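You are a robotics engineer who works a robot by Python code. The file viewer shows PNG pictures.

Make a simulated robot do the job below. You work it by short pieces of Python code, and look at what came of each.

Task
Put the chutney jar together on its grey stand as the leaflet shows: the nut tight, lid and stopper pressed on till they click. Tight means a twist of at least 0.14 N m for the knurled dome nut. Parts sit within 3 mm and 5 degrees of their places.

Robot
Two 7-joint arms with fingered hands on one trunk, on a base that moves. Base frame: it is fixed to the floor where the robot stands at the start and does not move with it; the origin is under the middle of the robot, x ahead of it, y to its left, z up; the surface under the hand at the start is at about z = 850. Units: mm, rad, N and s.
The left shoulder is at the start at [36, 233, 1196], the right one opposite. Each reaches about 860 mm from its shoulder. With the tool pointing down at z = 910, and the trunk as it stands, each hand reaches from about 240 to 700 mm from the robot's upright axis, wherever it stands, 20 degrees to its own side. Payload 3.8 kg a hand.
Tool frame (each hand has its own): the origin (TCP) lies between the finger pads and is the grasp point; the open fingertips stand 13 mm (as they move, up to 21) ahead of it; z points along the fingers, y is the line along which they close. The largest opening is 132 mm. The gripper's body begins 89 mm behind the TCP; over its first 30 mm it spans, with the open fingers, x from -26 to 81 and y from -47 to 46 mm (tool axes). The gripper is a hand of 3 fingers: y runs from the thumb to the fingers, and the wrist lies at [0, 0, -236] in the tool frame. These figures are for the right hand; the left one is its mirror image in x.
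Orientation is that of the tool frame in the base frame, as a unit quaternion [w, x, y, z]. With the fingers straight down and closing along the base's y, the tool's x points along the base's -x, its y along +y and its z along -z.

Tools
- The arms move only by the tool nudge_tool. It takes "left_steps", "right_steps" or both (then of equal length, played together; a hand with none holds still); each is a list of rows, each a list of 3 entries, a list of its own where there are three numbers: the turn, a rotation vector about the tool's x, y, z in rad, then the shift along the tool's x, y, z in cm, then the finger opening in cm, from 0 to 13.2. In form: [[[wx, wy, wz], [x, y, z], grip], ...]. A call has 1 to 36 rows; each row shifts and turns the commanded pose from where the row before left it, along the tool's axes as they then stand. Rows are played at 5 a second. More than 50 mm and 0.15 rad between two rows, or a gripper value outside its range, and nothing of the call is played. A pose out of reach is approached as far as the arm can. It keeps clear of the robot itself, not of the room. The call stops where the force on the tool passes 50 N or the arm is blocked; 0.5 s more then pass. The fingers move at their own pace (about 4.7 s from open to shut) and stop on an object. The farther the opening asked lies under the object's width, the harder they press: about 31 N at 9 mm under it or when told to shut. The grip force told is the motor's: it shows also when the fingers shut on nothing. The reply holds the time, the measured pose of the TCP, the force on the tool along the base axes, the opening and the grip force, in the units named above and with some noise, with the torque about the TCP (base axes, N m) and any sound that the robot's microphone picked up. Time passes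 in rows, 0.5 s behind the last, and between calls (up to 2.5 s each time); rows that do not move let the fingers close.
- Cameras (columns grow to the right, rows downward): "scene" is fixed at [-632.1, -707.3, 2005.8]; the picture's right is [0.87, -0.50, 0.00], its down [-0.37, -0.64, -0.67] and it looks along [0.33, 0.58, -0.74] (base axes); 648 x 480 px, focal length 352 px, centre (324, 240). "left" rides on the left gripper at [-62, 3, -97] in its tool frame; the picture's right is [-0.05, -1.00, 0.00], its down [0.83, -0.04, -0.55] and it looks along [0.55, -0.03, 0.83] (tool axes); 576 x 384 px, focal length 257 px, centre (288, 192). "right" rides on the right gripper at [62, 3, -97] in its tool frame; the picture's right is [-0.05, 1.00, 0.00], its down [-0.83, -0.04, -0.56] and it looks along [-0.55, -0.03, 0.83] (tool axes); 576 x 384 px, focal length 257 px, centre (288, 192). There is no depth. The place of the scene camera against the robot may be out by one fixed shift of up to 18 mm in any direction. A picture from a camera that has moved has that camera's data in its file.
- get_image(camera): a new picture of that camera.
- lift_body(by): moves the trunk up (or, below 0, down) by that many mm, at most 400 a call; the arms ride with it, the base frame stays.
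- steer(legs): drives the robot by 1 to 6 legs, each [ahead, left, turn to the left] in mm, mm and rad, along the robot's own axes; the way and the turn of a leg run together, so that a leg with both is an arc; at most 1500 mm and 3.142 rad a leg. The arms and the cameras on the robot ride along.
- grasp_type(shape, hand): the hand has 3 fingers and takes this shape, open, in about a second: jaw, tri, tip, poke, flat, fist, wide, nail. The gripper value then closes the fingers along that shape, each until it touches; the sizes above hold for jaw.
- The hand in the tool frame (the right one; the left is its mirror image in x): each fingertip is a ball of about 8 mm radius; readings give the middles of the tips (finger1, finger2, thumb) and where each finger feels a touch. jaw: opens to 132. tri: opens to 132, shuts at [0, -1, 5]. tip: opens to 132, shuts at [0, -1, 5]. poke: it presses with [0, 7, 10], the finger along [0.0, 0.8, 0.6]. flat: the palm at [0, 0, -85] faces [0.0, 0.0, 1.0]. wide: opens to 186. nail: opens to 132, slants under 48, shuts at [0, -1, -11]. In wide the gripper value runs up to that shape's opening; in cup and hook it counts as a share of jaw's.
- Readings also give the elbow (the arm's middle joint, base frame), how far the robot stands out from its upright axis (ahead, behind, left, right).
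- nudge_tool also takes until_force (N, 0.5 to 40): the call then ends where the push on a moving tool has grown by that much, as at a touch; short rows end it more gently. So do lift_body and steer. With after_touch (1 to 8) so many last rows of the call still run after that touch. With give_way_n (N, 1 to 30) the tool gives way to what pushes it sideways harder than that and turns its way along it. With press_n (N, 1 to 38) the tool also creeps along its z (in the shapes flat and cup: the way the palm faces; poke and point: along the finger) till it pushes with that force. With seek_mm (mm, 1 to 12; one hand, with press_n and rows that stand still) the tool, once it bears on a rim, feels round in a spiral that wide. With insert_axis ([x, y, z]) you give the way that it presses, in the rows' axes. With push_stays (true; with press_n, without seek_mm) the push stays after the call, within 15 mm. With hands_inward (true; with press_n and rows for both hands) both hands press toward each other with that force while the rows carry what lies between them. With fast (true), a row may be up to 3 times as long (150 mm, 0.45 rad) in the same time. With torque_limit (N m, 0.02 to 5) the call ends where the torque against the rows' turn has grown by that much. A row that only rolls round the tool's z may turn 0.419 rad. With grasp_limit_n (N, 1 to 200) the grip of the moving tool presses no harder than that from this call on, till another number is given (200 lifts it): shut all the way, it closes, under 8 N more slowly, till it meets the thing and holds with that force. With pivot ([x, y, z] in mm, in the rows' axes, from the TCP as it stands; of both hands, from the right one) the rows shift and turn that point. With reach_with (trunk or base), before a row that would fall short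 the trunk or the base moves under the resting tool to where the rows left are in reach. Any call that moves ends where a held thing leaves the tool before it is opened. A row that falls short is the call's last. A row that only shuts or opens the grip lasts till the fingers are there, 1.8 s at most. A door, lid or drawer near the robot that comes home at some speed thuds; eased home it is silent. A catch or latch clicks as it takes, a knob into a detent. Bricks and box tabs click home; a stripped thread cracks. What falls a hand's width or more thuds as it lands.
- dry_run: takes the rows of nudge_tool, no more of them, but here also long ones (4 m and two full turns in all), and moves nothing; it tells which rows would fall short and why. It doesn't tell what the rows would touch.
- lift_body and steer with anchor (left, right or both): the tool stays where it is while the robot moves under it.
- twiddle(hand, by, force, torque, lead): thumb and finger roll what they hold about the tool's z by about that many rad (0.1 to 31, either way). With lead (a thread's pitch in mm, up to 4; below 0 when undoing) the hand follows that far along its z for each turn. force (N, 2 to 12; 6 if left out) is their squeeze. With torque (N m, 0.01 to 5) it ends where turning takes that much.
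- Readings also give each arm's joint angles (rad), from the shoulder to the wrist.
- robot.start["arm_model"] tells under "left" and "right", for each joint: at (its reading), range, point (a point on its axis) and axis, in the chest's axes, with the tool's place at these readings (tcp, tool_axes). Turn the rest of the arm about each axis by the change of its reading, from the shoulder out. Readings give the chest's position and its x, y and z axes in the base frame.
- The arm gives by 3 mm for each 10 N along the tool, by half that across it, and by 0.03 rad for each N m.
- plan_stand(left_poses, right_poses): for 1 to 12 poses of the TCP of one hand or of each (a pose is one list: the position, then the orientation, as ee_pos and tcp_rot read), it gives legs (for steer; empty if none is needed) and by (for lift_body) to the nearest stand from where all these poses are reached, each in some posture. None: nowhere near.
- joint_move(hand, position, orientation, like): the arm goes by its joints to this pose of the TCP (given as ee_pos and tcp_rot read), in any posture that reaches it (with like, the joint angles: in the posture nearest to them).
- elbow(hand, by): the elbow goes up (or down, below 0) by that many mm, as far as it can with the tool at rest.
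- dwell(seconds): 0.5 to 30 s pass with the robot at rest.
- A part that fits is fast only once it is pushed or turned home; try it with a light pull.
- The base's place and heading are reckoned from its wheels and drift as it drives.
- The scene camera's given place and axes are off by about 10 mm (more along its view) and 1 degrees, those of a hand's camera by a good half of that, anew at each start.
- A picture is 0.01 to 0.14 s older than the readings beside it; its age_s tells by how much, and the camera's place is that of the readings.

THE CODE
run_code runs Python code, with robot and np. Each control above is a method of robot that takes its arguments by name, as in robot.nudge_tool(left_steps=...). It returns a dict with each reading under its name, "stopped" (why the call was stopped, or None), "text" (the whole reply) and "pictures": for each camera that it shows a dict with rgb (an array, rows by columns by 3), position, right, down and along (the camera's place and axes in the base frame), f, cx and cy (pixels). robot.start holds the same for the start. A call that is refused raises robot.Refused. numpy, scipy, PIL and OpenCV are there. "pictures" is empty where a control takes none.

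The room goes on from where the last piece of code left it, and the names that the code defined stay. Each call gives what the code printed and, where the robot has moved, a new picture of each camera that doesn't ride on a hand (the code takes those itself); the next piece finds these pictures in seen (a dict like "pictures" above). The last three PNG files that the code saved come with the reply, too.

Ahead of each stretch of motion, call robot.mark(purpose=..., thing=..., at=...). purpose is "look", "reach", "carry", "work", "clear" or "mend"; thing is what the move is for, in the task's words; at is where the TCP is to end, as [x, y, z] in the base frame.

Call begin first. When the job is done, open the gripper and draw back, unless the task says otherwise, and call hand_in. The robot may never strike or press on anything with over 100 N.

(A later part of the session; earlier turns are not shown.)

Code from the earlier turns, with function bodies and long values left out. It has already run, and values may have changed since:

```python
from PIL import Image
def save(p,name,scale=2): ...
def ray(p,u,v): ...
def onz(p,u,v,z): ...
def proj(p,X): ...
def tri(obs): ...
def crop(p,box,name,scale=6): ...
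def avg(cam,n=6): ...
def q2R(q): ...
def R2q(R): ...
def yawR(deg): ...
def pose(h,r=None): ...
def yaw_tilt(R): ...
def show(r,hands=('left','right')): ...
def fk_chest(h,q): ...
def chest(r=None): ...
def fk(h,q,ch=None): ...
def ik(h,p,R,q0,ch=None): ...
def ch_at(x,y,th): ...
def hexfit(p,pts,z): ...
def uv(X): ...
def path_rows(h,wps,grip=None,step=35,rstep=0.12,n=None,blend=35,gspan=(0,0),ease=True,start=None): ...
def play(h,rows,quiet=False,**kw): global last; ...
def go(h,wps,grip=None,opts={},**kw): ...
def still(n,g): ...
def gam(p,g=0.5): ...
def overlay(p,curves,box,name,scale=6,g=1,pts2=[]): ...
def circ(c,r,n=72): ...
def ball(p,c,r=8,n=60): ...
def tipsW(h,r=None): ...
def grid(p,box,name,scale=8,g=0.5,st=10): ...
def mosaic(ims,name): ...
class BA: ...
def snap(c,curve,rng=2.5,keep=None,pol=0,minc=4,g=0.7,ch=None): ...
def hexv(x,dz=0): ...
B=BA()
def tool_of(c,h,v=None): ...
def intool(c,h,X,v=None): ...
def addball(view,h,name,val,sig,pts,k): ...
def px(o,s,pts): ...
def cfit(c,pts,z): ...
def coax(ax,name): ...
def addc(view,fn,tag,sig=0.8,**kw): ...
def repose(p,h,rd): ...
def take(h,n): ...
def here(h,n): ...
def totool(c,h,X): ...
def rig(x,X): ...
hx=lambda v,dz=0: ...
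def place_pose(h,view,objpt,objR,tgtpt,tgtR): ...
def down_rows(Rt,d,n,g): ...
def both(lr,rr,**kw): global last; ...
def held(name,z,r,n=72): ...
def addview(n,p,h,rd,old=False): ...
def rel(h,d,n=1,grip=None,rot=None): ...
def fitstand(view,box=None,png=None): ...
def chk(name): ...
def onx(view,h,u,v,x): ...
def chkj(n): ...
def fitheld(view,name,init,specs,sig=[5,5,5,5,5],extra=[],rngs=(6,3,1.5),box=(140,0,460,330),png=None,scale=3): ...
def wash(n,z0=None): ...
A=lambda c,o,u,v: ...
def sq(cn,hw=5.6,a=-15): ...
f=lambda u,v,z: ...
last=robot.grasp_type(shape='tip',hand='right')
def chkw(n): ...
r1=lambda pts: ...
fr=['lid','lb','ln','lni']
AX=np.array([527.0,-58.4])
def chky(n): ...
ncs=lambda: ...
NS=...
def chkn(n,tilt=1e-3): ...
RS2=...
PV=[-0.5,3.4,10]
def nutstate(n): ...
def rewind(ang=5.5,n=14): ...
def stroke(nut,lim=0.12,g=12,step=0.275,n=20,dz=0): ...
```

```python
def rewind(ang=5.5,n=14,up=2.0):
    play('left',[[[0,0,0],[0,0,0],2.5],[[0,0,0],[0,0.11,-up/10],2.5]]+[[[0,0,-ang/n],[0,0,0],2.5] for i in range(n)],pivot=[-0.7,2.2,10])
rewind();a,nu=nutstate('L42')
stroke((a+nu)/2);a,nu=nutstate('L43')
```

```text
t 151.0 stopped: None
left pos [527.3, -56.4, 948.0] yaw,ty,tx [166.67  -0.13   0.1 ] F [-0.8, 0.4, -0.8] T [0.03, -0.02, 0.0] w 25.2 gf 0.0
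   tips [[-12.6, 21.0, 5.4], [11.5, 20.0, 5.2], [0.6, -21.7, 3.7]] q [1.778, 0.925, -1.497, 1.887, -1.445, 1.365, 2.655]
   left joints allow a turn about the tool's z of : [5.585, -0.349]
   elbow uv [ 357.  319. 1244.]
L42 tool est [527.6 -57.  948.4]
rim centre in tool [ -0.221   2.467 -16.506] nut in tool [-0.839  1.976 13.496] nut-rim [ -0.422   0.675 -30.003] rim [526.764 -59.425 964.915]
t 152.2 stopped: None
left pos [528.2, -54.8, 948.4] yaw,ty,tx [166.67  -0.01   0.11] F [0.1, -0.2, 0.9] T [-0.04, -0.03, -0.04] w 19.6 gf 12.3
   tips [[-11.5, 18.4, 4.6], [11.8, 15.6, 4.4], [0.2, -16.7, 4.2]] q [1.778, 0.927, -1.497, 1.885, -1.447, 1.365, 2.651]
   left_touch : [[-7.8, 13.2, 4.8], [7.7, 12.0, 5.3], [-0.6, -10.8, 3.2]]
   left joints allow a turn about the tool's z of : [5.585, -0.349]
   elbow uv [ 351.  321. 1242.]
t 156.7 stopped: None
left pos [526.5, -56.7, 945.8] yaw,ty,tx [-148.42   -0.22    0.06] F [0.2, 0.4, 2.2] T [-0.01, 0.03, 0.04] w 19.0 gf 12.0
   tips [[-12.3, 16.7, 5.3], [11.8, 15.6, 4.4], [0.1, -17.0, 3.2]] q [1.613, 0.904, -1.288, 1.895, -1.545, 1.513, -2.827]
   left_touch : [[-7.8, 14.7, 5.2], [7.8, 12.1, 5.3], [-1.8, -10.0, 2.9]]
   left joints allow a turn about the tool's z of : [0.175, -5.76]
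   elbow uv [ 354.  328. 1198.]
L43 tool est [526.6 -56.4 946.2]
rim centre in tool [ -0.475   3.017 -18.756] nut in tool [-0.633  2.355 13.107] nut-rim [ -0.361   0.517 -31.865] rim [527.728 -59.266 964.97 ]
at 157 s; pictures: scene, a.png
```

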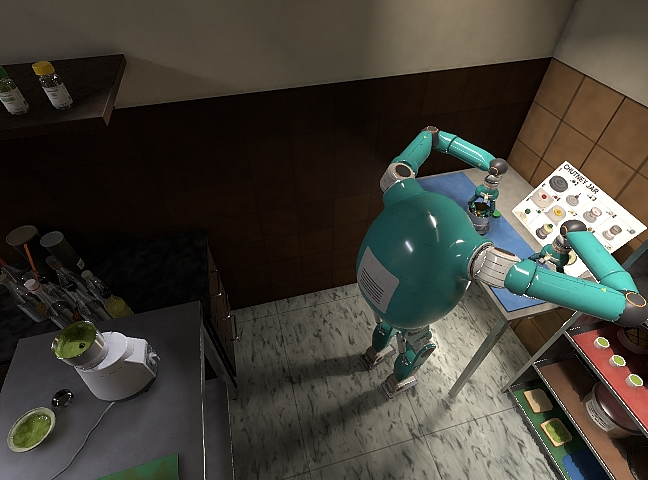

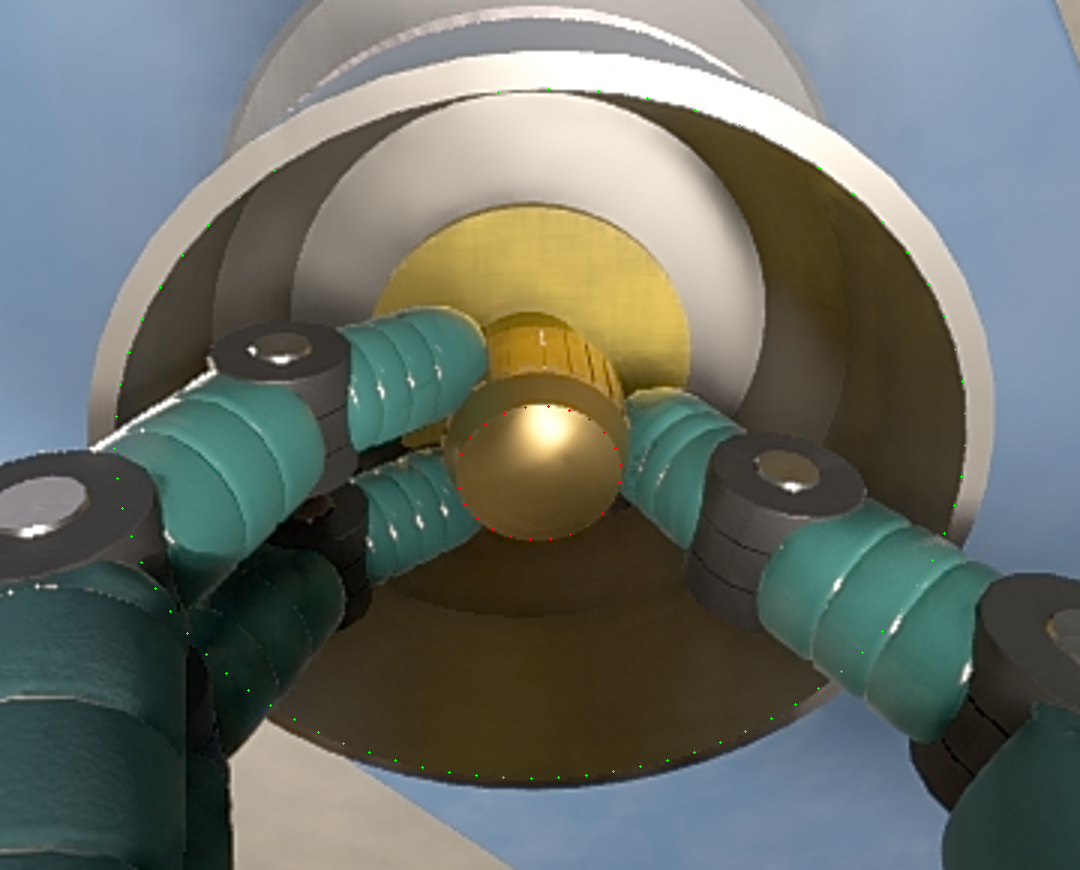

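```python
rewind(up=2.2);a,nu=nutstate('L44')
stroke((a+nu)/2);a,nu=nutstate('L45')
mosaic([grid(B.cam(n),(265,130,335,225),None,6,.7) for n in ['L40','L42','L44']],'b.png')
```

```text
t 160.8 stopped: None
left pos [527.9, -57.5, 947.9] yaw,ty,tx [166.9   -0.14   0.21] F [0.3, -0.8, 0.3] T [0.03, 0.0, -0.02] w 24.2 gf 0.0
   tips [[-11.3, 20.5, 4.6], [12.4, 20.3, 4.9], [0.1, -21.7, 4.1]] q [1.674, 0.909, -1.361, 1.885, -1.51, 1.463, 2.672]
   left joints allow a turn about the tool's z of : [5.585, -0.349]
   elbow uv [ 358.  327. 1215.]
L44 tool est [528.  -58.1 948.1]
rim centre in tool [ -0.534   1.342 -17.049] nut in tool [-1.599  1.288 13.836] nut-rim [ -0.95    0.411 -30.887] rim [527.167 -59.32  965.115]
t 162.0 stopped: None
left pos [528.1, -54.9, 947.6] yaw,ty,tx [166.56  -0.13   0.1 ] F [0.4, -1.1, 0.5] T [0.01, -0.03, 0.02] w 18.7 gf 12.1
   tips [[-11.4, 16.6, 5.0], [12.2, 17.1, 5.1], [0.5, -16.2, 3.6]] q [1.67, 0.918, -1.36, 1.888, -1.51, 1.463, 2.662]
   left_touch : [[-8.7, 13.3, 4.9], [8.2, 12.4, 4.2], [0.7, -9.8, 2.6]]
   left joints allow a turn about the tool's z of : [5.585, -0.349]
   elbow uv [ 353.  326. 1212.]
t 166.5 stopped: None
left pos [526.4, -55.3, 946.1] yaw,ty,tx [-149.04   -0.28   -0.16] F [-0.4, 0.1, 2.3] T [-0.01, 0.0, 0.02] w 18.8 gf 12.2
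   tips [[-11.4, 16.6, 5.0], [12.0, 16.1, 4.2], [0.5, -16.2, 3.6]] q [1.574, 0.897, -1.241, 1.897, -1.567, 1.543, -2.84]
   left_touch : [[-7.9, 12.0, 5.3], [7.7, 11.9, 4.0], [0.4, -10.6, 3.8]]
   left joints allow a turn about the tool's z of : [0.175, -5.76]
   elbow uv [ 350.  329. 1188.]
L45 tool est [526.5 -55.8 945.7]
rim centre in tool [ -0.663   3.538 -19.829] nut in tool [-0.255  2.665 13.184] nut-rim [  0.061   0.868 -33.017] rim [527.645 -59.147 965.537]
at 166 s; pictures: scene, a.png, b.png
```

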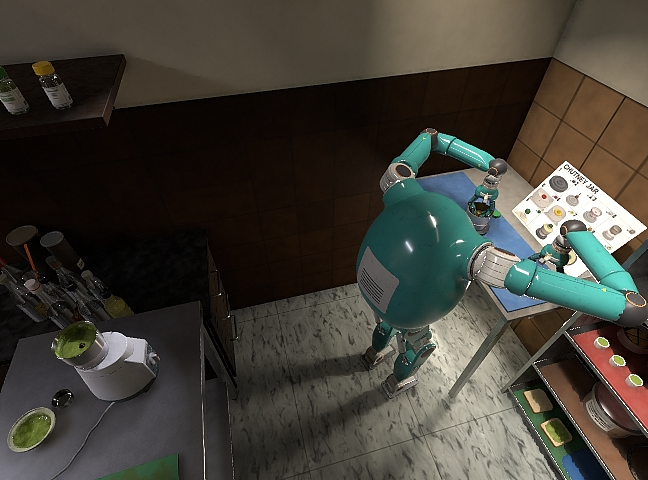

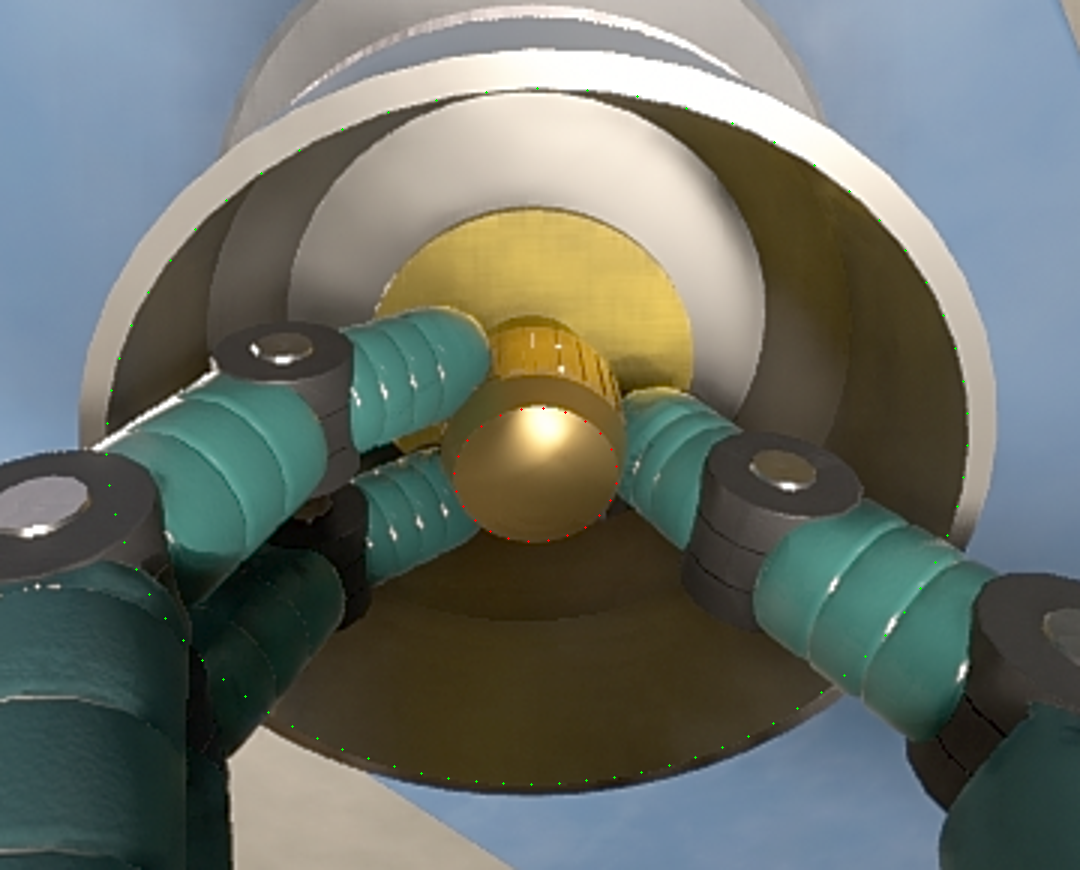

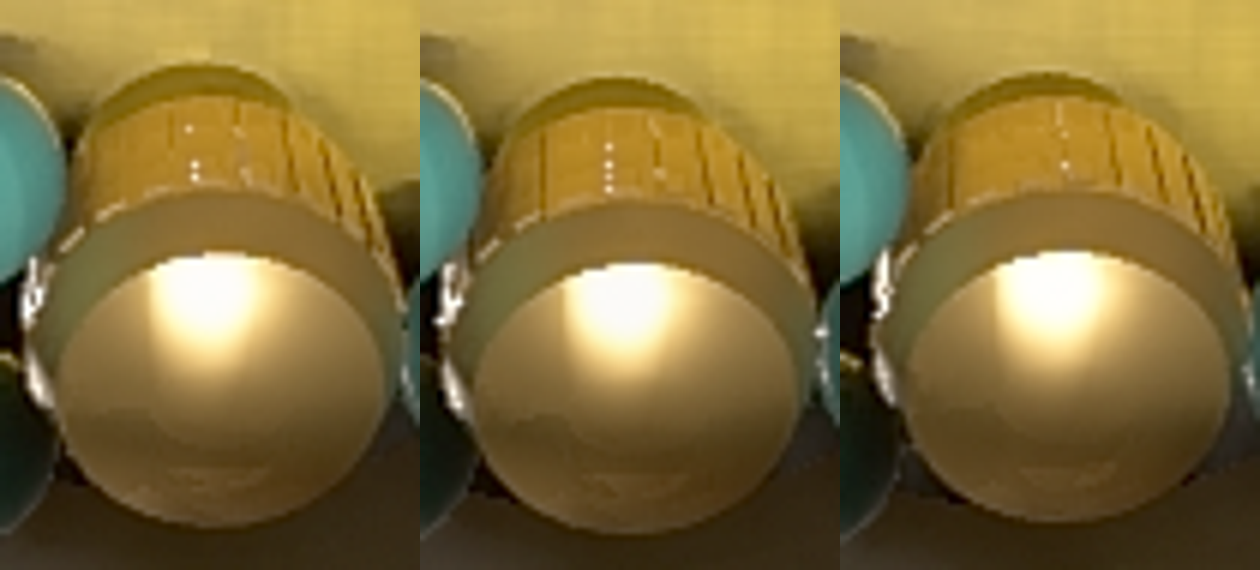

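```python
rewind(up=2.2);a,nu=nutstate('L46')
stroke((a+nu)/2,step=0.22,n=25,g=14);a,nu=nutstate('L47')
```

```text
t 170.6 stopped: None
left pos [526.9, -56.6, 946.0] yaw,ty,tx [166.79  -0.13   0.1 ] F [-0.6, 0.1, 0.1] T [0.01, 0.0, -0.02] w 25.8 gf 0.1
   tips [[-11.8, 19.6, 4.6], [12.2, 20.2, 4.9], [-0.5, -21.5, 4.2]] q [1.581, 0.89, -1.246, 1.887, -1.564, 1.548, 2.67]
   left joints allow a turn about the tool's z of : [5.585, -0.349]
   elbow uv [ 355.  330. 1188.]
L46 tool est [526.7 -56.5 946.4]
rim centre in tool [  0.016   2.652 -18.891] nut in tool [-0.455  2.383 13.537] nut-rim [ -0.326   0.429 -32.43 ] rim [526.074 -59.146 965.25 ]
t 172.0 stopped: None
left pos [530.3, -56.3, 947.3] yaw,ty,tx [166.56  -0.11  -0.01] F [0.1, 0.0, 0.7] T [-0.01, -0.01, 0.05] w 18.2 gf 9.6
   tips [[-11.8, 17.5, 5.4], [12.2, 14.7, 4.6], [0.3, -16.5, 3.9]] q [1.581, 0.89, -1.246, 1.88, -1.564, 1.548, 2.66]
   left_touch : [[-9.2, 12.6, 4.8], [6.7, 10.7, 4.5], [-0.3, -10.8, 4.2]]
   left joints allow a turn about the tool's z of : [5.585, -0.349]
   elbow uv [ 354.  326. 1189.]
t 175.8 stopped: stopped in row 17 (left hand): the torque grew by the amount asked; the commanded pose is now the measured one
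left pos [525.7, -60.1, 943.8] yaw,ty,tx [-23.32   0.4    0.32] F [-0.7, 1.6, 0.4] T [0.02, 0.01, 0.01] w 18.0 gf 14.4
   tips [[-11.8, 18.8, 4.8], [12.2, 13.1, 4.0], [-0.3, -15.8, 3.8]] q [1.56, 0.869, -1.218, 1.883, -1.576, 1.576, -0.635]
   left_touch : [[-9.4, 14.0, 4.4], [6.7, 8.9, 4.4], [-1.3, -10.3, 3.7]]
   left joints allow a turn about the tool's z of : [2.269, -3.665]
   stopped in row 17 (left hand) : the torque grew by the amount asked; the commanded pose is now the measured one
   elbow uv [ 358.  326. 1181.]
L47 tool est [525.6 -60.6 944.6]
rim centre in tool [ -1.155   2.936 -19.705] nut in tool [-2.221  1.945 14.584] nut-rim [  0.346  -1.143 -34.301] rim [527.951 -58.452 964.26 ]
at 176 s; pictures: scene, a.png
```

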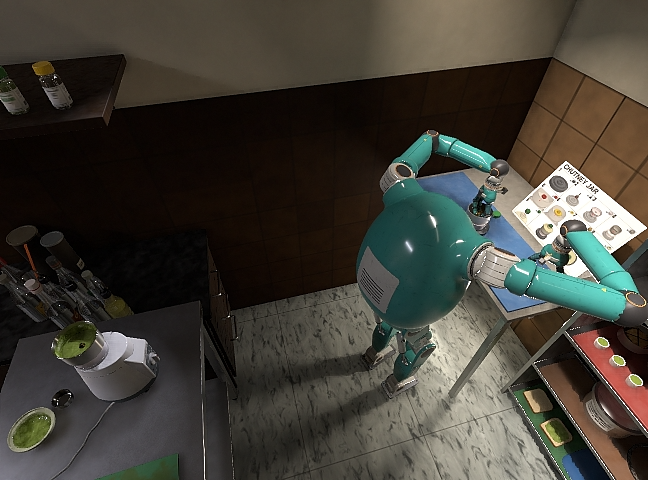

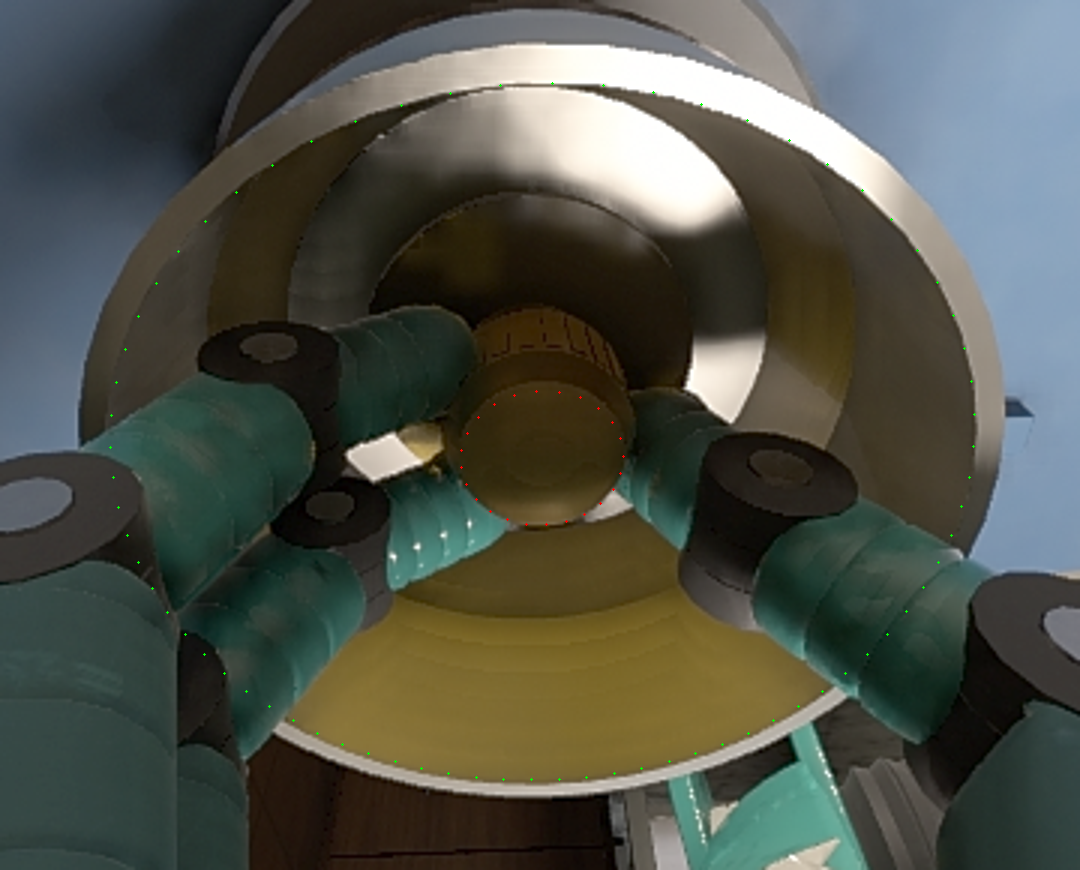

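```python
play('left',still(1,0.6)+[[[0,0,0.03],[0,0,0],0.6] for i in range(3)],pivot=[-1.6,2.5,10],torque_limit=0.25,grasp_limit_n=22)
a,nu=nutstate('L48')
mosaic([grid(B.cam(n),(255,125,345,225),None,7,.45) for n in ['L47','L48']],'b.png')
```

```text
t 177.1 stopped: None
left pos [525.9, -59.9, 943.5] yaw,ty,tx [-28.13   0.11   0.5 ] F [-0.6, -0.3, 2.3] T [0.06, 0.0, 0.14] w 17.4 gf 21.9
   tips [[-11.8, 18.8, 4.8], [12.1, 11.8, 3.4], [-0.1, -15.7, 3.0]] q [1.56, 0.867, -1.22, 1.883, -1.58, 1.578, -0.719]
   left_touch : [[-9.9, 14.4, 4.4], [6.9, 9.1, 3.5], [-0.7, -8.5, 3.1]]
   left joints allow a turn about the tool's z of : [2.269, -3.665]
   elbow uv [ 358.  326. 1181.]
L48 tool est [525.8 -59.9 943.8]
rim centre in tool [ -1.139   2.967 -20.258] nut in tool [-2.083  2.029 14.478] nut-rim [  0.323  -0.971 -34.749] rim [528.248 -58.046 964.101]
at 177 s; pictures: scene, a.png, b.png
```

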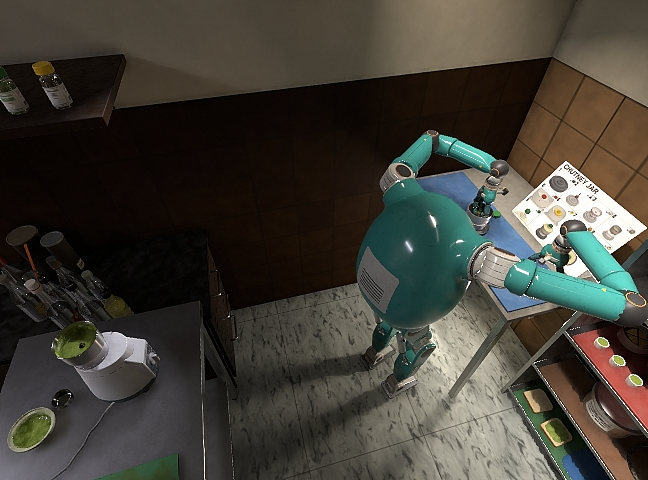

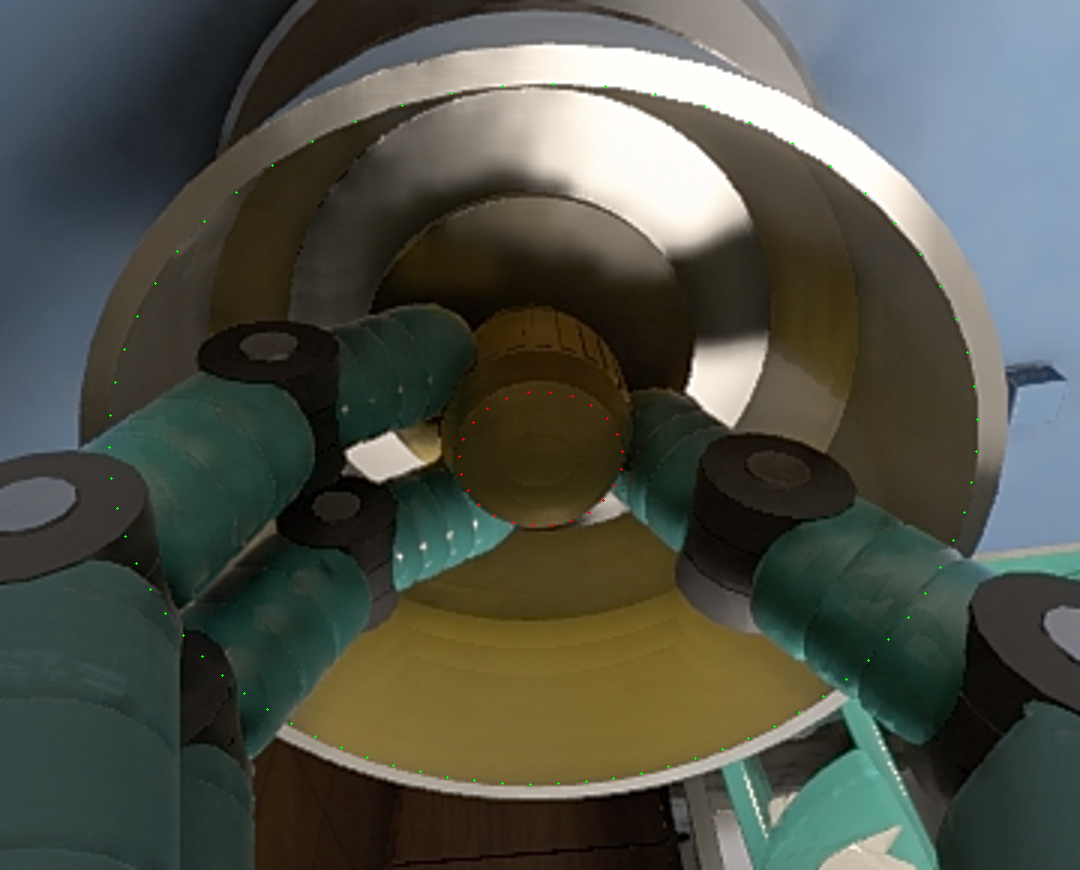

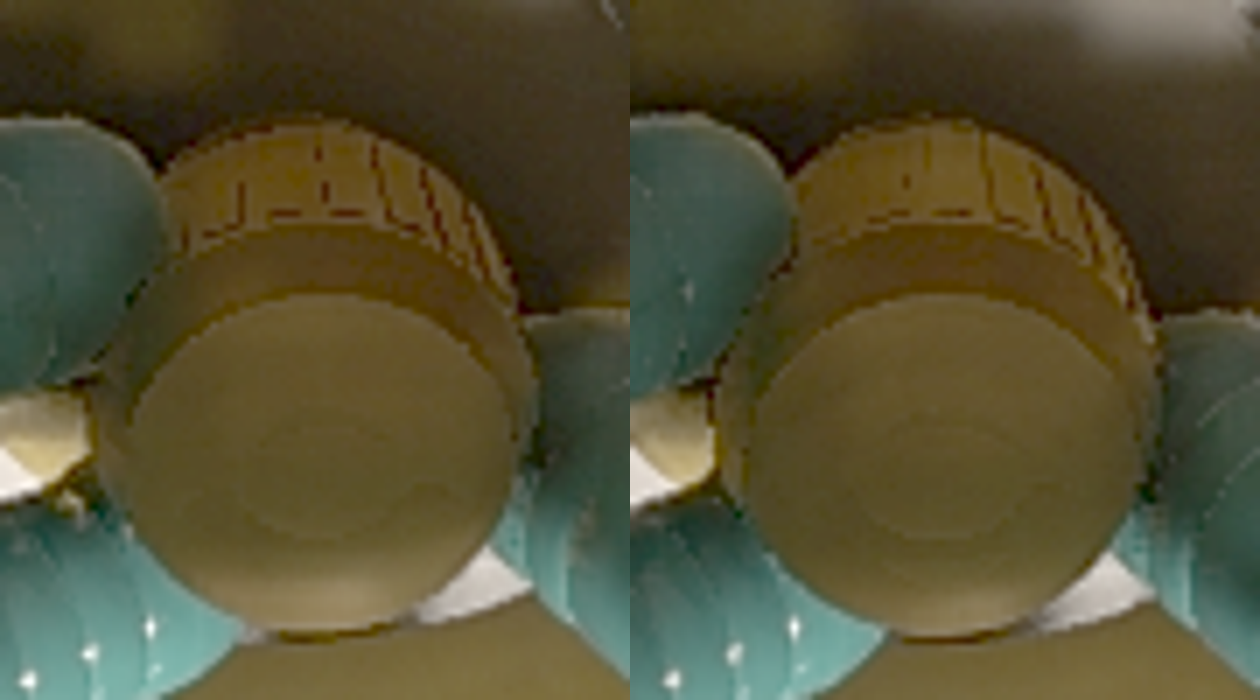

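```python
play('left',[[[0,0,0.03],[0,0,0],0.6] for i in range(3)]+still(2,0.6),pivot=[-1.6,2.5,10],torque_limit=0.14,grasp_limit_n=30)
a,nu=nutstate('L49')
mosaic([grid(B.cam(n),(255,125,345,225),None,7,.45) for n in ['L48','L49']],'b.png')
```

```text
t 178.7 stopped: None
left pos [525.2, -60.0, 945.6] yaw,ty,tx [-33.1    0.17   0.65] F [-0.6, 1.6, 0.5] T [0.06, -0.01, 0.21] w 16.8 gf 29.9
   tips [[-11.8, 18.8, 4.8], [12.3, 11.3, 4.2], [-0.1, -15.7, 3.0]] q [1.56, 0.869, -1.218, 1.883, -1.578, 1.58, -0.808]
   left_mean force : [-0.46, 0.97, 0.14]
   left_touch : [[-8.8, 14.8, 5.1], [7.2, 8.8, 4.2], [-0.3, -8.7, 3.2]]
   right_mean force : [0.2, 0.07, 0.02]
   left joints allow a turn about the tool's z of : [2.094, -3.84]
   elbow uv [ 358.  326. 1181.]
L49 tool est [525.6 -59.9 945.3]
rim centre in tool [ -1.338   2.425 -20.236] nut in tool [-2.396  2.712 14.484] nut-rim [  0.942   0.053 -34.726] rim [528.086 -58.788 965.557]
at 179 s; pictures: scene, a.png, b.png
```

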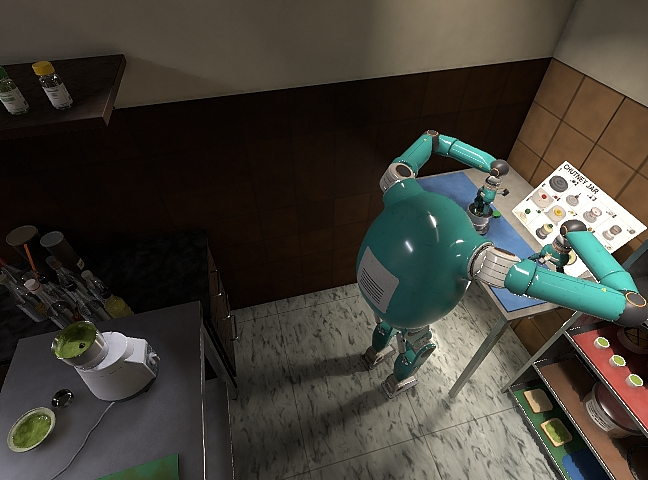

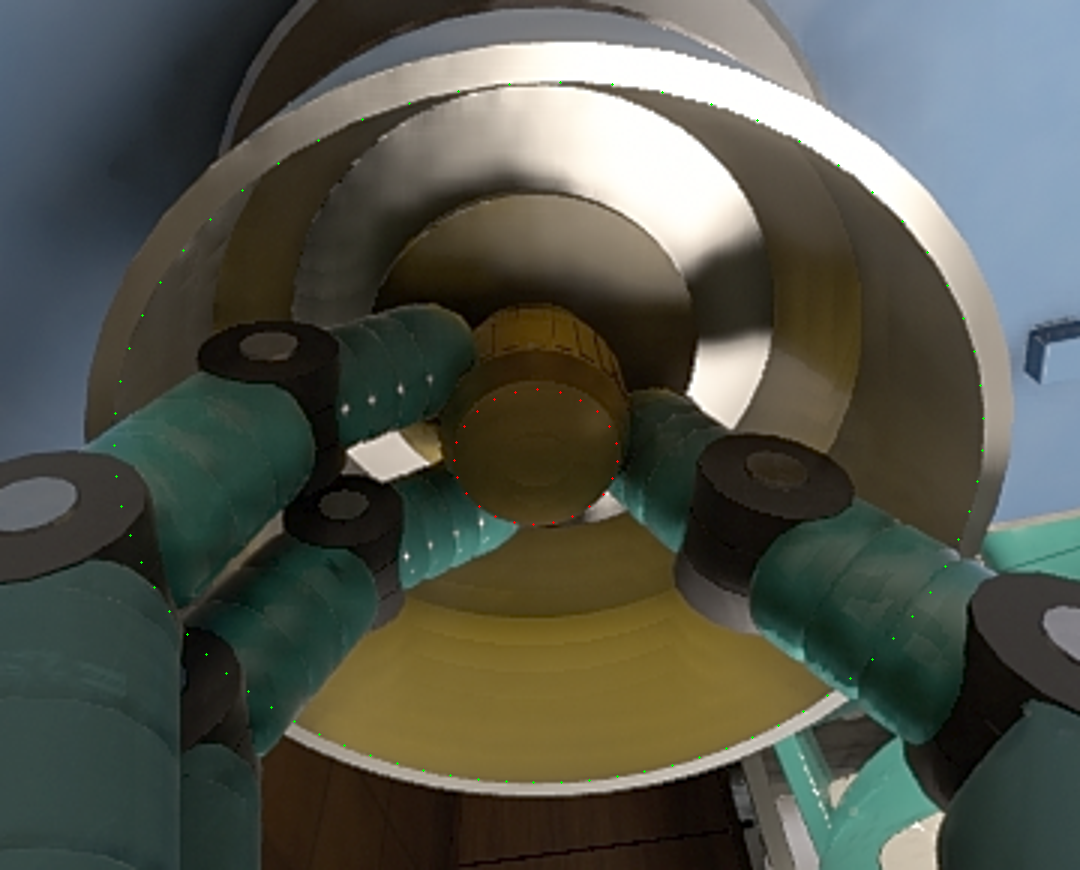

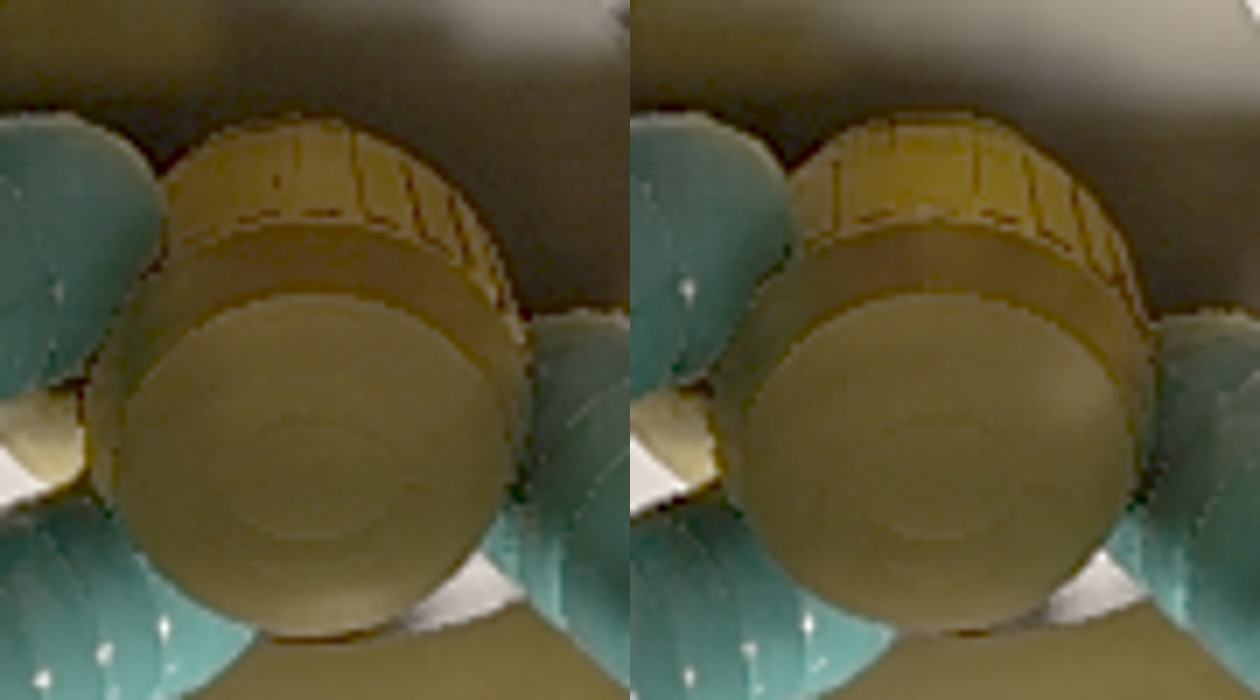

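```python
play('left',[[[0,0,0.02],[0,0,0],0.6] for i in range(2)],pivot=[-1.6,2.5,10],torque_limit=0.1)
```

```text
t 179.3 stopped: None
left pos [525.1, -60.2, 945.5] yaw,ty,tx [-35.39   0.3    0.58] F [-0.3, 2.8, 0.6] T [0.07, -0.02, 0.23] w 16.8 gf 29.8
   tips [[-11.8, 18.8, 4.8], [12.3, 11.3, 4.2], [-0.1, -15.7, 3.0]] q [1.56, 0.866, -1.218, 1.881, -1.576, 1.581, -0.846]
   left_touch : [[-9.1, 15.0, 4.5], [6.5, 8.4, 5.1], [0.5, -8.5, 2.4]]
   left joints allow a turn about the tool's z of : [2.094, -3.84]
   elbow uv [ 358.  326. 1181.]
at 179 s; pictures: scene
```

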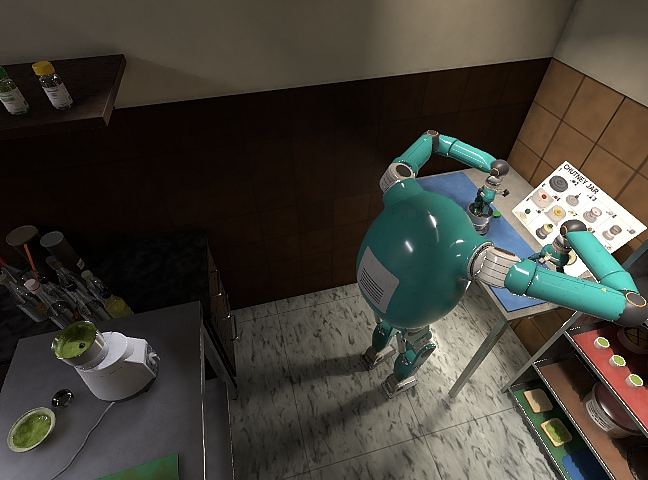

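```python
c=take('right','R43')
for vw in ['R42','R43']:
    addc(vw,coax('lid','lb'),'lb',1,rng=2,pol=-1,keep=lambda q,n:not(n[0]>.6 and n[1]>.2))
    addc(vw,coax('lid','ln'),'ln',1,rng=2,pol=-1,keep=lambda q,n:abs(n[1])>.4)
    addc(vw,lambda v,c:circ(np.r_[v['lid'],v['ln'][0]],v['lni'][0]),'lni',1,rng=2,pol=1)
B.par('lnb',[886,24])
B.cv('R4',coax('lid','lnb'),px((0,45),5,[(0,397),(90,462),(155,550),(178,620),(150,680)]),.7,'lnb')
B.cv('R42',coax('lid','lnb'),px((0,0),2,[(585,210),(525,233),(645,233)]),.7,'lnb')
B.cv('R4',coax('lid','ln'),px((0,45),5,[(0,528),(50,590),(75,660),(50,715)]),.7,'ln')
B.cv('R42',lambda v,c:circ(np.r_[v['lid'],v['lb'][0]],v['lbi'][0]),px((0,0),2,[(585,103),(430,250),(742,245)]),.7,'lbi')
B.solve(free=fr+['lnb','lbi','view_R42','view_R43'])
print('stopper top',tri([(B.cam('R4'),880/2,603/2),(B.cam('R7'),591/2,622/2),(B.cam('R0'),712/2,549/2),(B.cam('L21'),896/2,425/2)]))
mosaic([grid(B.cam('R7'),(262,280,332,335),None,8,.6),grid(B.cam('R4'),(405,270,475,325),None,8,.6)],'a.png')
grid(B.cam('L21'),(415,180,485,235),'b.png',10,.6)
Image.fromarray(gam(B.cam('L36'),.9)['rgb']).crop((205,275,295,345)).resize((900,700),Image.BICUBIC).save('c.png')
```

```text
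R43 tool est [ 468.  -414.8  941.9]
lid [ 468.64 -415.48] +- [0.11 0.2 ]
lb [873.56  57.23] +- [0.31 0.09]
ln [901.09  23.13] +- [0.29 0.07]
lni [16.3] +- [0.06]
lnb [888.89  25.89] +- [0.44 0.26]
lbi [49.86] +- [0.26]
rms R1:lb=0.48 R13:lb=0.62 R0:lb=0.61 R4:lb=0.72 R1:ln=0.65 R1:ln=0.42 R1:lb=0.16 R13:lb=0.30 R42:lb=0.14 R42:ln=0.44 R42:lni=0.46 R43:lb=0.16 R43:ln=0.42 R43:lni=0.46 R4:lnb=0.29 R42:lnb=0.30 R4:ln=0.66 R42:lbi=0.58
stopper top (array([672.1, -61.4, 875.8]), [array([-1.3,  0.3]), array([ 1.4, -0.8]), array([-0.5,  2. ]), array([-4.2, -0.9])])
at 179 s; pictures: a.png, b.png, c.png
```

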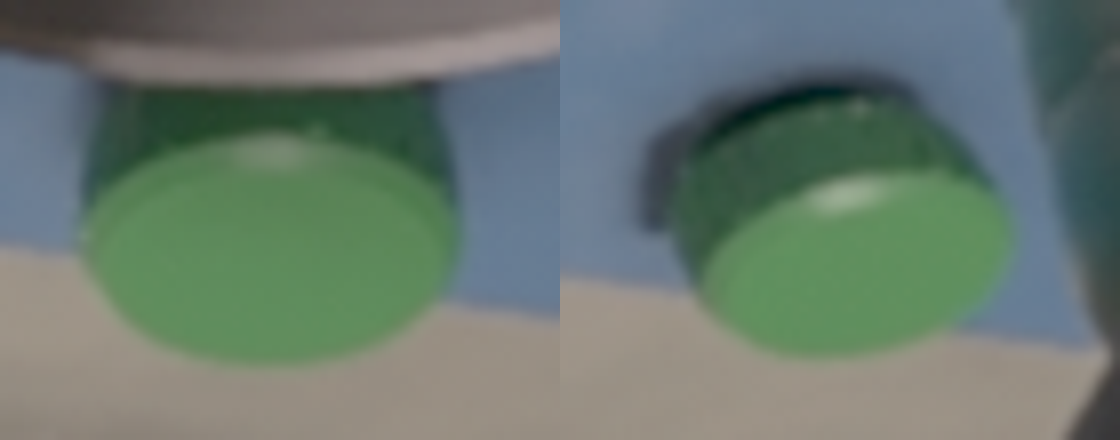

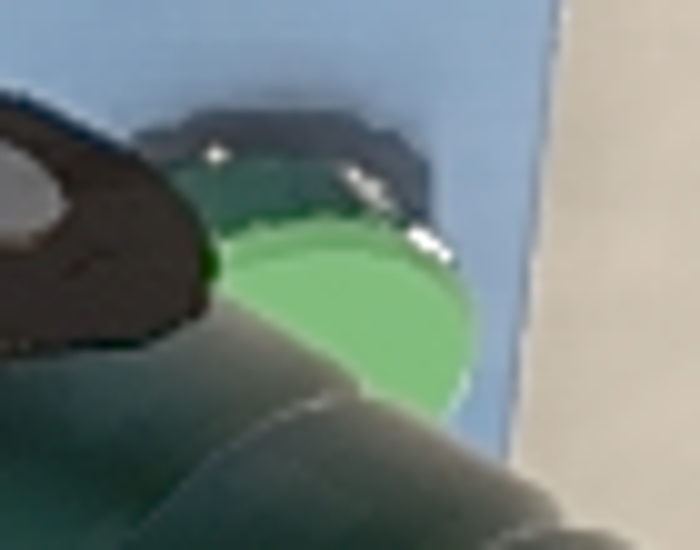

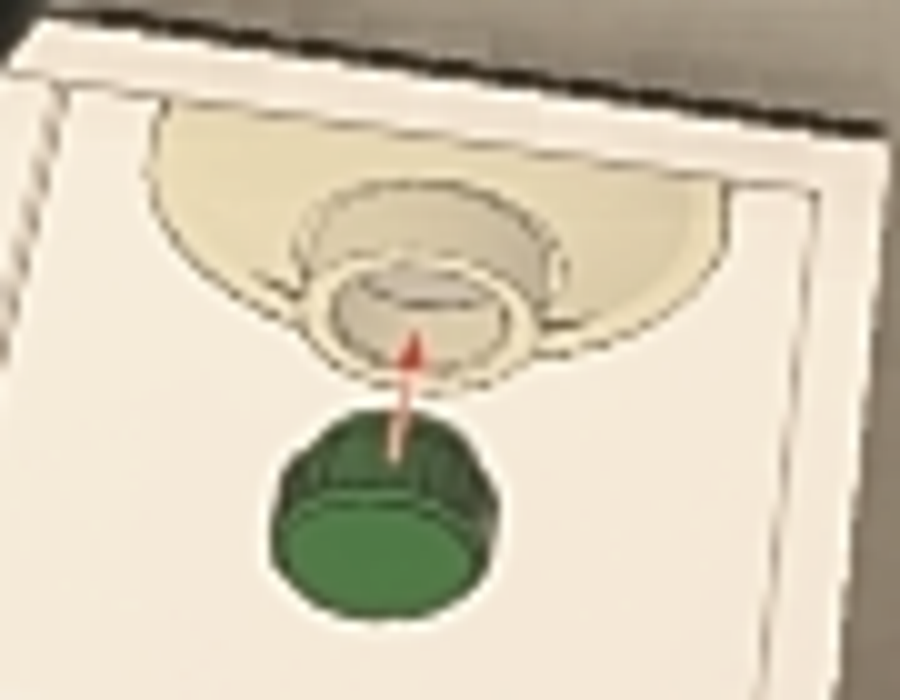

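```python
robot.mark(purpose='clear',thing='dome nut',at=[610,100,1000])
play('left',still(1,2.4))
l=B.v['lid']
robot.mark(purpose='reach',thing='lid',at=[l[0],l[1]-1,902.5])
cl=take('left','L50');p,Rr=here('left','L50')
lr=path_rows('left',[((p[0],p[1],1015),None),((610,100,1000),yawR(55))],grip=5.4,gspan=(0.3,0.35),start=(p,Rr),n=20,blend=22,rstep=0.2)
print(max(np.linalg.norm(r[0]) for r in lr))
rr=still(8,6.0)+path_rows('right',[((l[0],l[1]-1.0,902.8),yawR(0))],grip=5.2,gspan=(.7,1),start=here('right','R43'),n=12)
both(lr,rr)
LS=[(0,57.23,dict(pol=-1,ch=[1,0,-.5],keep=lambda q,n:abs(n[1])>.45,minc=10)),(27.5,23.1,dict(pol=-1,keep=lambda q,n:abs(n[1])>.7)),(27.5,16.3,dict(pol=1,keep=lambda q,n:n[1]<.2))]
c=take('right','R44');x=fitheld('R44','hl',np.r_[l,873.6,0,0],LS,sig=[3,3,3,2,2],rngs=(5,2,1.5),png='a.png',box=(0,0,576,384),scale=2);print(totool(c,'right',x[:3]))
cl=take('left','L51');overlay(cl,[circ(np.r_[AX,965.3],52.55),circ(np.r_[AX,920.3],53.5),circ(np.r_[AX,879],65.3)],(200,160,500,384),'b.png',4,.7)
```

```text
t 180.5 stopped: None
left pos [524.5, -61.1, 945.0] yaw,ty,tx [-35.89   0.47   0.39] F [-2.2, 1.4, 0.9] T [0.02, -0.02, 0.07] w 23.4 gf 0.0
   tips [[-11.8, 22.8, 6.1], [11.1, 13.3, 4.1], [-0.4, -18.2, 2.4]] q [1.56, 0.866, -1.218, 1.881, -1.574, 1.58, -0.855]
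   left_mean force : [-1.85, 1.91, 0.76]
   left_touch : [[-9.1, 15.9, 5.3], [5.6, 10.7, 3.3], None]
   right_mean force : [0.06, -0.03, -0.1]
   left joints allow a turn about the tool's z of : [2.094, -3.84]
   elbow uv [ 358.  326. 1181.]
L50 tool est [524.4 -61.4 944.7]
0.12892193528752188
t 184.9 stopped: None
left pos [610.7, 100.5, 1000.5] yaw,ty,tx [55.03 -0.26 -0.25] F [0.5, -0.9, -0.5] T [0.02, 0.01, 0.01] w 53.7 gf 0.0
   tips [[-12.3, 34.8, 4.2], [11.9, 33.3, 5.2], [0.2, -36.7, 3.5]] q [1.578, 1.164, -1.185, 1.602, -1.466, 1.614, 0.183]
right pos [468.8, -417.5, 903.3] yaw,ty,tx [ 0.11 -0.   -0.23] F [-0.5, -0.1, 0.1] T [-0.01, 0.02, -0.01] w 51.5 gf 0.0
   tips [[11.6, 34.1, 4.7], [-12.1, 33.6, 4.8], [0.3, -34.6, 3.6]] q [1.162, 1.346, -1.025, 2.19, 1.484, -1.489, -0.464]
   left joints allow a turn about the tool's z of : [3.142, -2.793]
   right joints allow a turn about the tool's z of : [3.491, -2.443]
[ 293.  383. 1221.] [ 473. -567. 1165.]
R44 tool est [ 468.8 -417.7  903.1]
hl [ 469.15 -415.97  873.14   -0.06    0.02] +- [0.06 0.07 0.12 0.14 0.09]
rms R44:hl=0.15 R44:hl=0.58 R44:hl=0.55
[-0.35  1.8  29.91]
L51 tool est [ 610.8  101.  1000.4]
at 185 s; pictures: scene, a.png, b.png
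```

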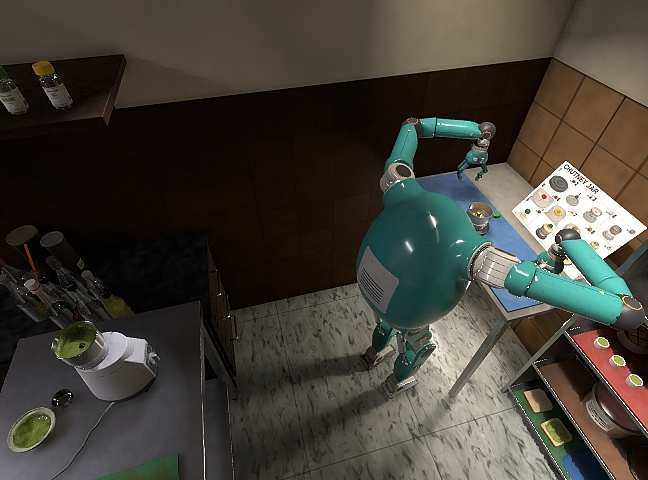

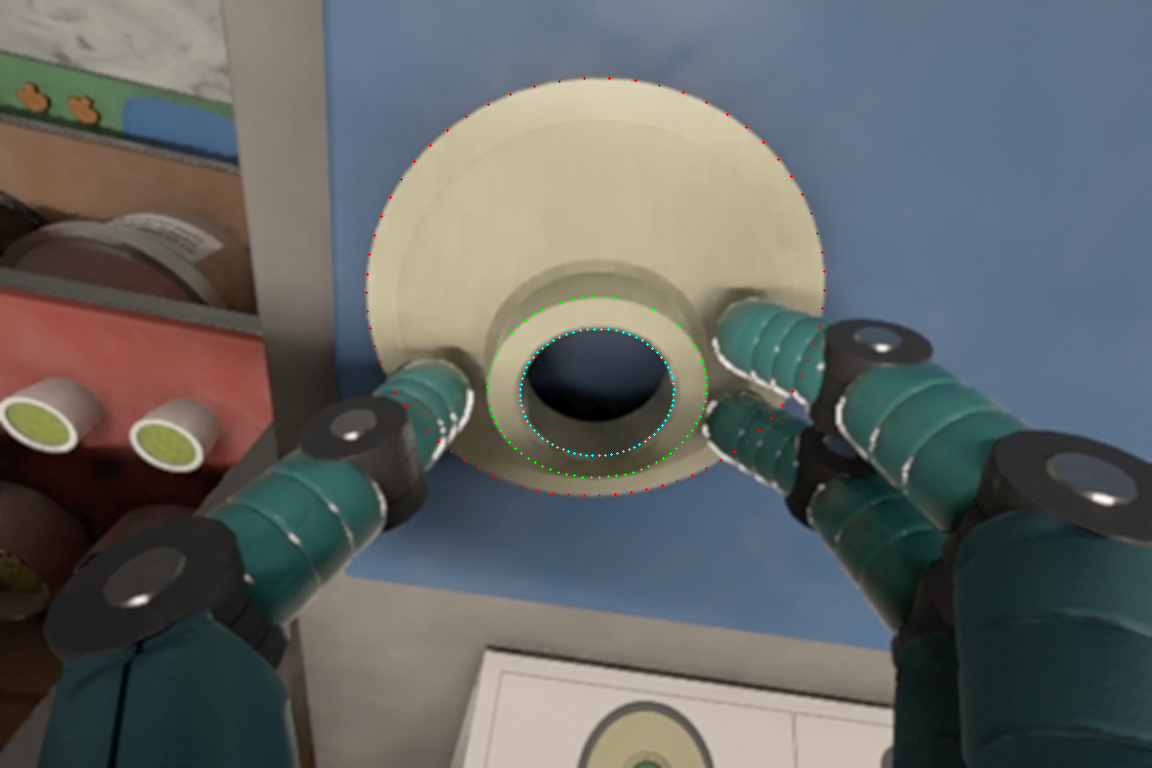

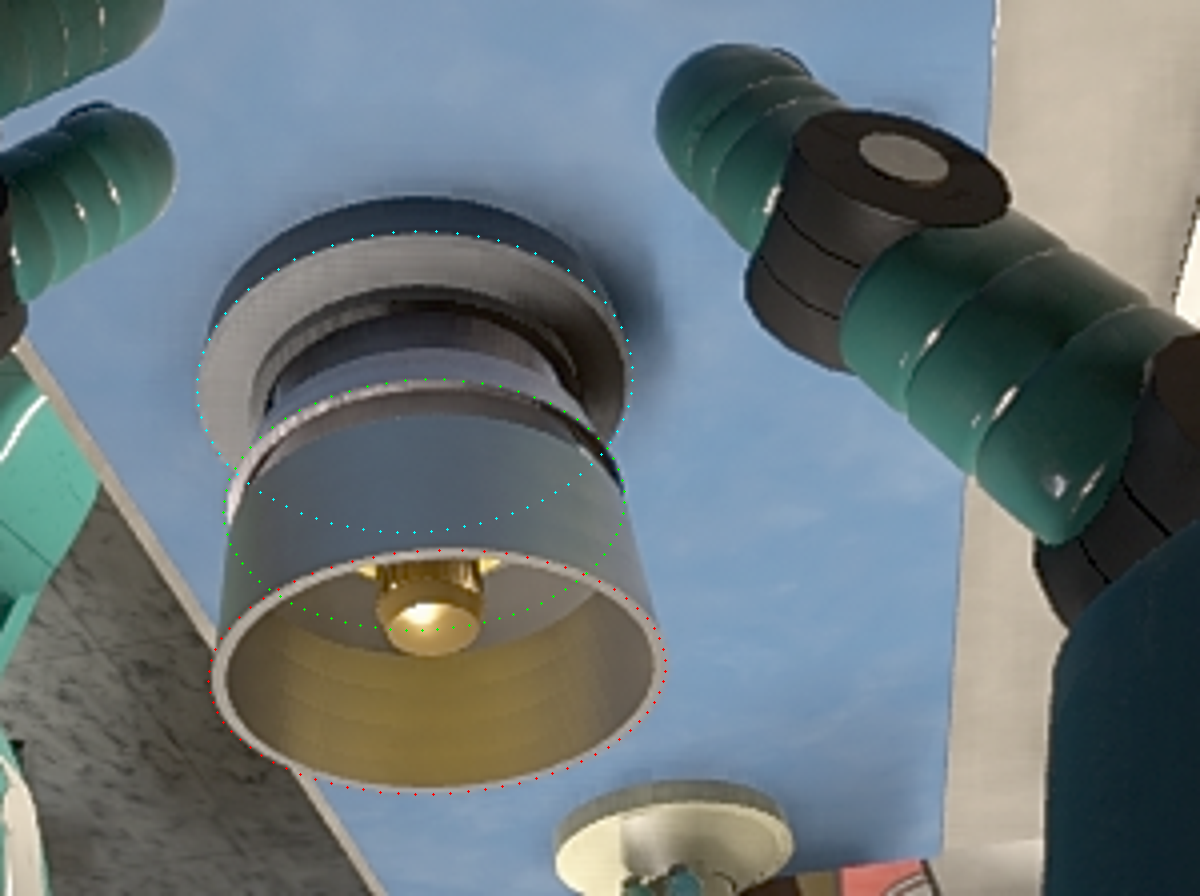

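```python
play('right',rel('right',[0.3,0.5,-1.5],1)+still(2,2.8),grasp_limit_n=20)
c=take('right','R45');x=fitheld('R45','hl',np.r_[x[:3],0,0],LS,sig=[3,3,3,2,2],rngs=(5,2,1.5));loff=totool(c,'right',x[:3]);print(loff)
assert all(t is not None for t in last['right_touch'])
AX=np.array([527.2,-58.7]);t=AX-yawR(0).apply(loff)[:2]
robot.mark(purpose='carry',thing='lid',at=[t[0],t[1],997])
p,Rr=here('right','R45')
go('right',[((p[0],p[1]+5,960),None),((t[0]-20,t[1]-130,1025),None),((t[0],t[1],1018),yawR(0))],start=(p,Rr),step=32,blend=45)
def chkl(n):
    c=take('right',n);x=fitheld(n,'hl',np.r_[intool(c,'right',loff),0,0],[(0,57.23,dict(pol=-1,ch=[.5,.5,-1],keep=lambda q,n:abs(n[1])>.45,minc=8))]+LS[1:],sig=[3,3,3,3,3],rngs=(4,2,1.5));print('lid in tool',totool(c,'right',x[:3]))
    cs=[held('hl',0,57.23)(B.v,c),held('hl',-11,57.23)(B.v,c),held('hl',27.5,23.1,36)(B.v,c),circ(np.r_[AX,882.7],63.36),circ(np.r_[AX,920.3],53.5)]
    overlay(c,cs,(0,0,576,384),'a.png',2,.7)
    cl=take('left','Lx');overlay(cl,cs,(230,190,400,384),'b.png',5,.7);return x
x=chkl('R46')
```

```text
t 186.3 stopped: None
right pos [468.3, -417.2, 902.0] yaw,ty,tx [ 0.11  0.   -0.  ] F [-0.8, -0.7, 1.9] T [0.1, 0.0, 0.04] w 38.3 gf 20.5
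   tips [[11.9, 26.9, 4.9], [-12.1, 25.0, 5.5], [0.2, -26.7, 2.8]] q [1.161, 1.342, -1.026, 2.189, 1.482, -1.485, -0.464]
   left_mean force : [-0.19, -0.09, -0.49]
   right_mean force : [-0.14, 0.31, 1.7]
   right_touch : [[8.4, 22.2, 6.0], [-9.2, 23.4, 6.8], [1.2, -22.0, 4.0]]
   right joints allow a turn about the tool's z of : [3.491, -2.443]
   elbow uv [ 473. -567. 1168.]
R45 tool est [ 468.7 -416.4  901.9]
hl [ 468.37 -415.05  873.87   -0.68    0.23] +- [0.06 0.07 0.12 0.14 0.09]
rms R45:hl=0.15 R45:hl=0.64 R45:hl=0.65
[ 0.33   1.302 28.074]
t 190.3 stopped: None
right pos [530.4, -59.8, 1018.3] yaw,ty,tx [-0.11 -0.11  0.11] F [-0.2, 0.4, -0.4] T [-0.01, 0.03, -0.03] w 38.4 gf 20.5
   tips [[11.9, 26.9, 4.9], [-12.1, 25.0, 5.5], [0.2, -26.7, 2.8]] q [1.799, 0.312, -1.122, 1.363, 1.578, -1.728, -0.148]
   right_touch : [[8.1, 23.3, 4.3], [-8.8, 22.4, 5.3], [1.2, -20.6, 3.7]]
   right joints allow a turn about the tool's z of : [3.142, -2.793]
   elbow uv [ 532. -215. 1207.]
R46 tool est [ 530.3  -59.6 1018. ]
hl [529.83 -58.3  990.28  -0.95   0.46] +- [0.08 0.08 0.16 0.17 0.14]
rms R46:hl=0.30 R46:hl=0.50 R46:hl=0.49
lid in tool [ 0.51   1.197 27.767]
Lx tool est [ 610.9  100.5 1000.4]
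at 190 s; pictures: scene, a.png, b.png
```

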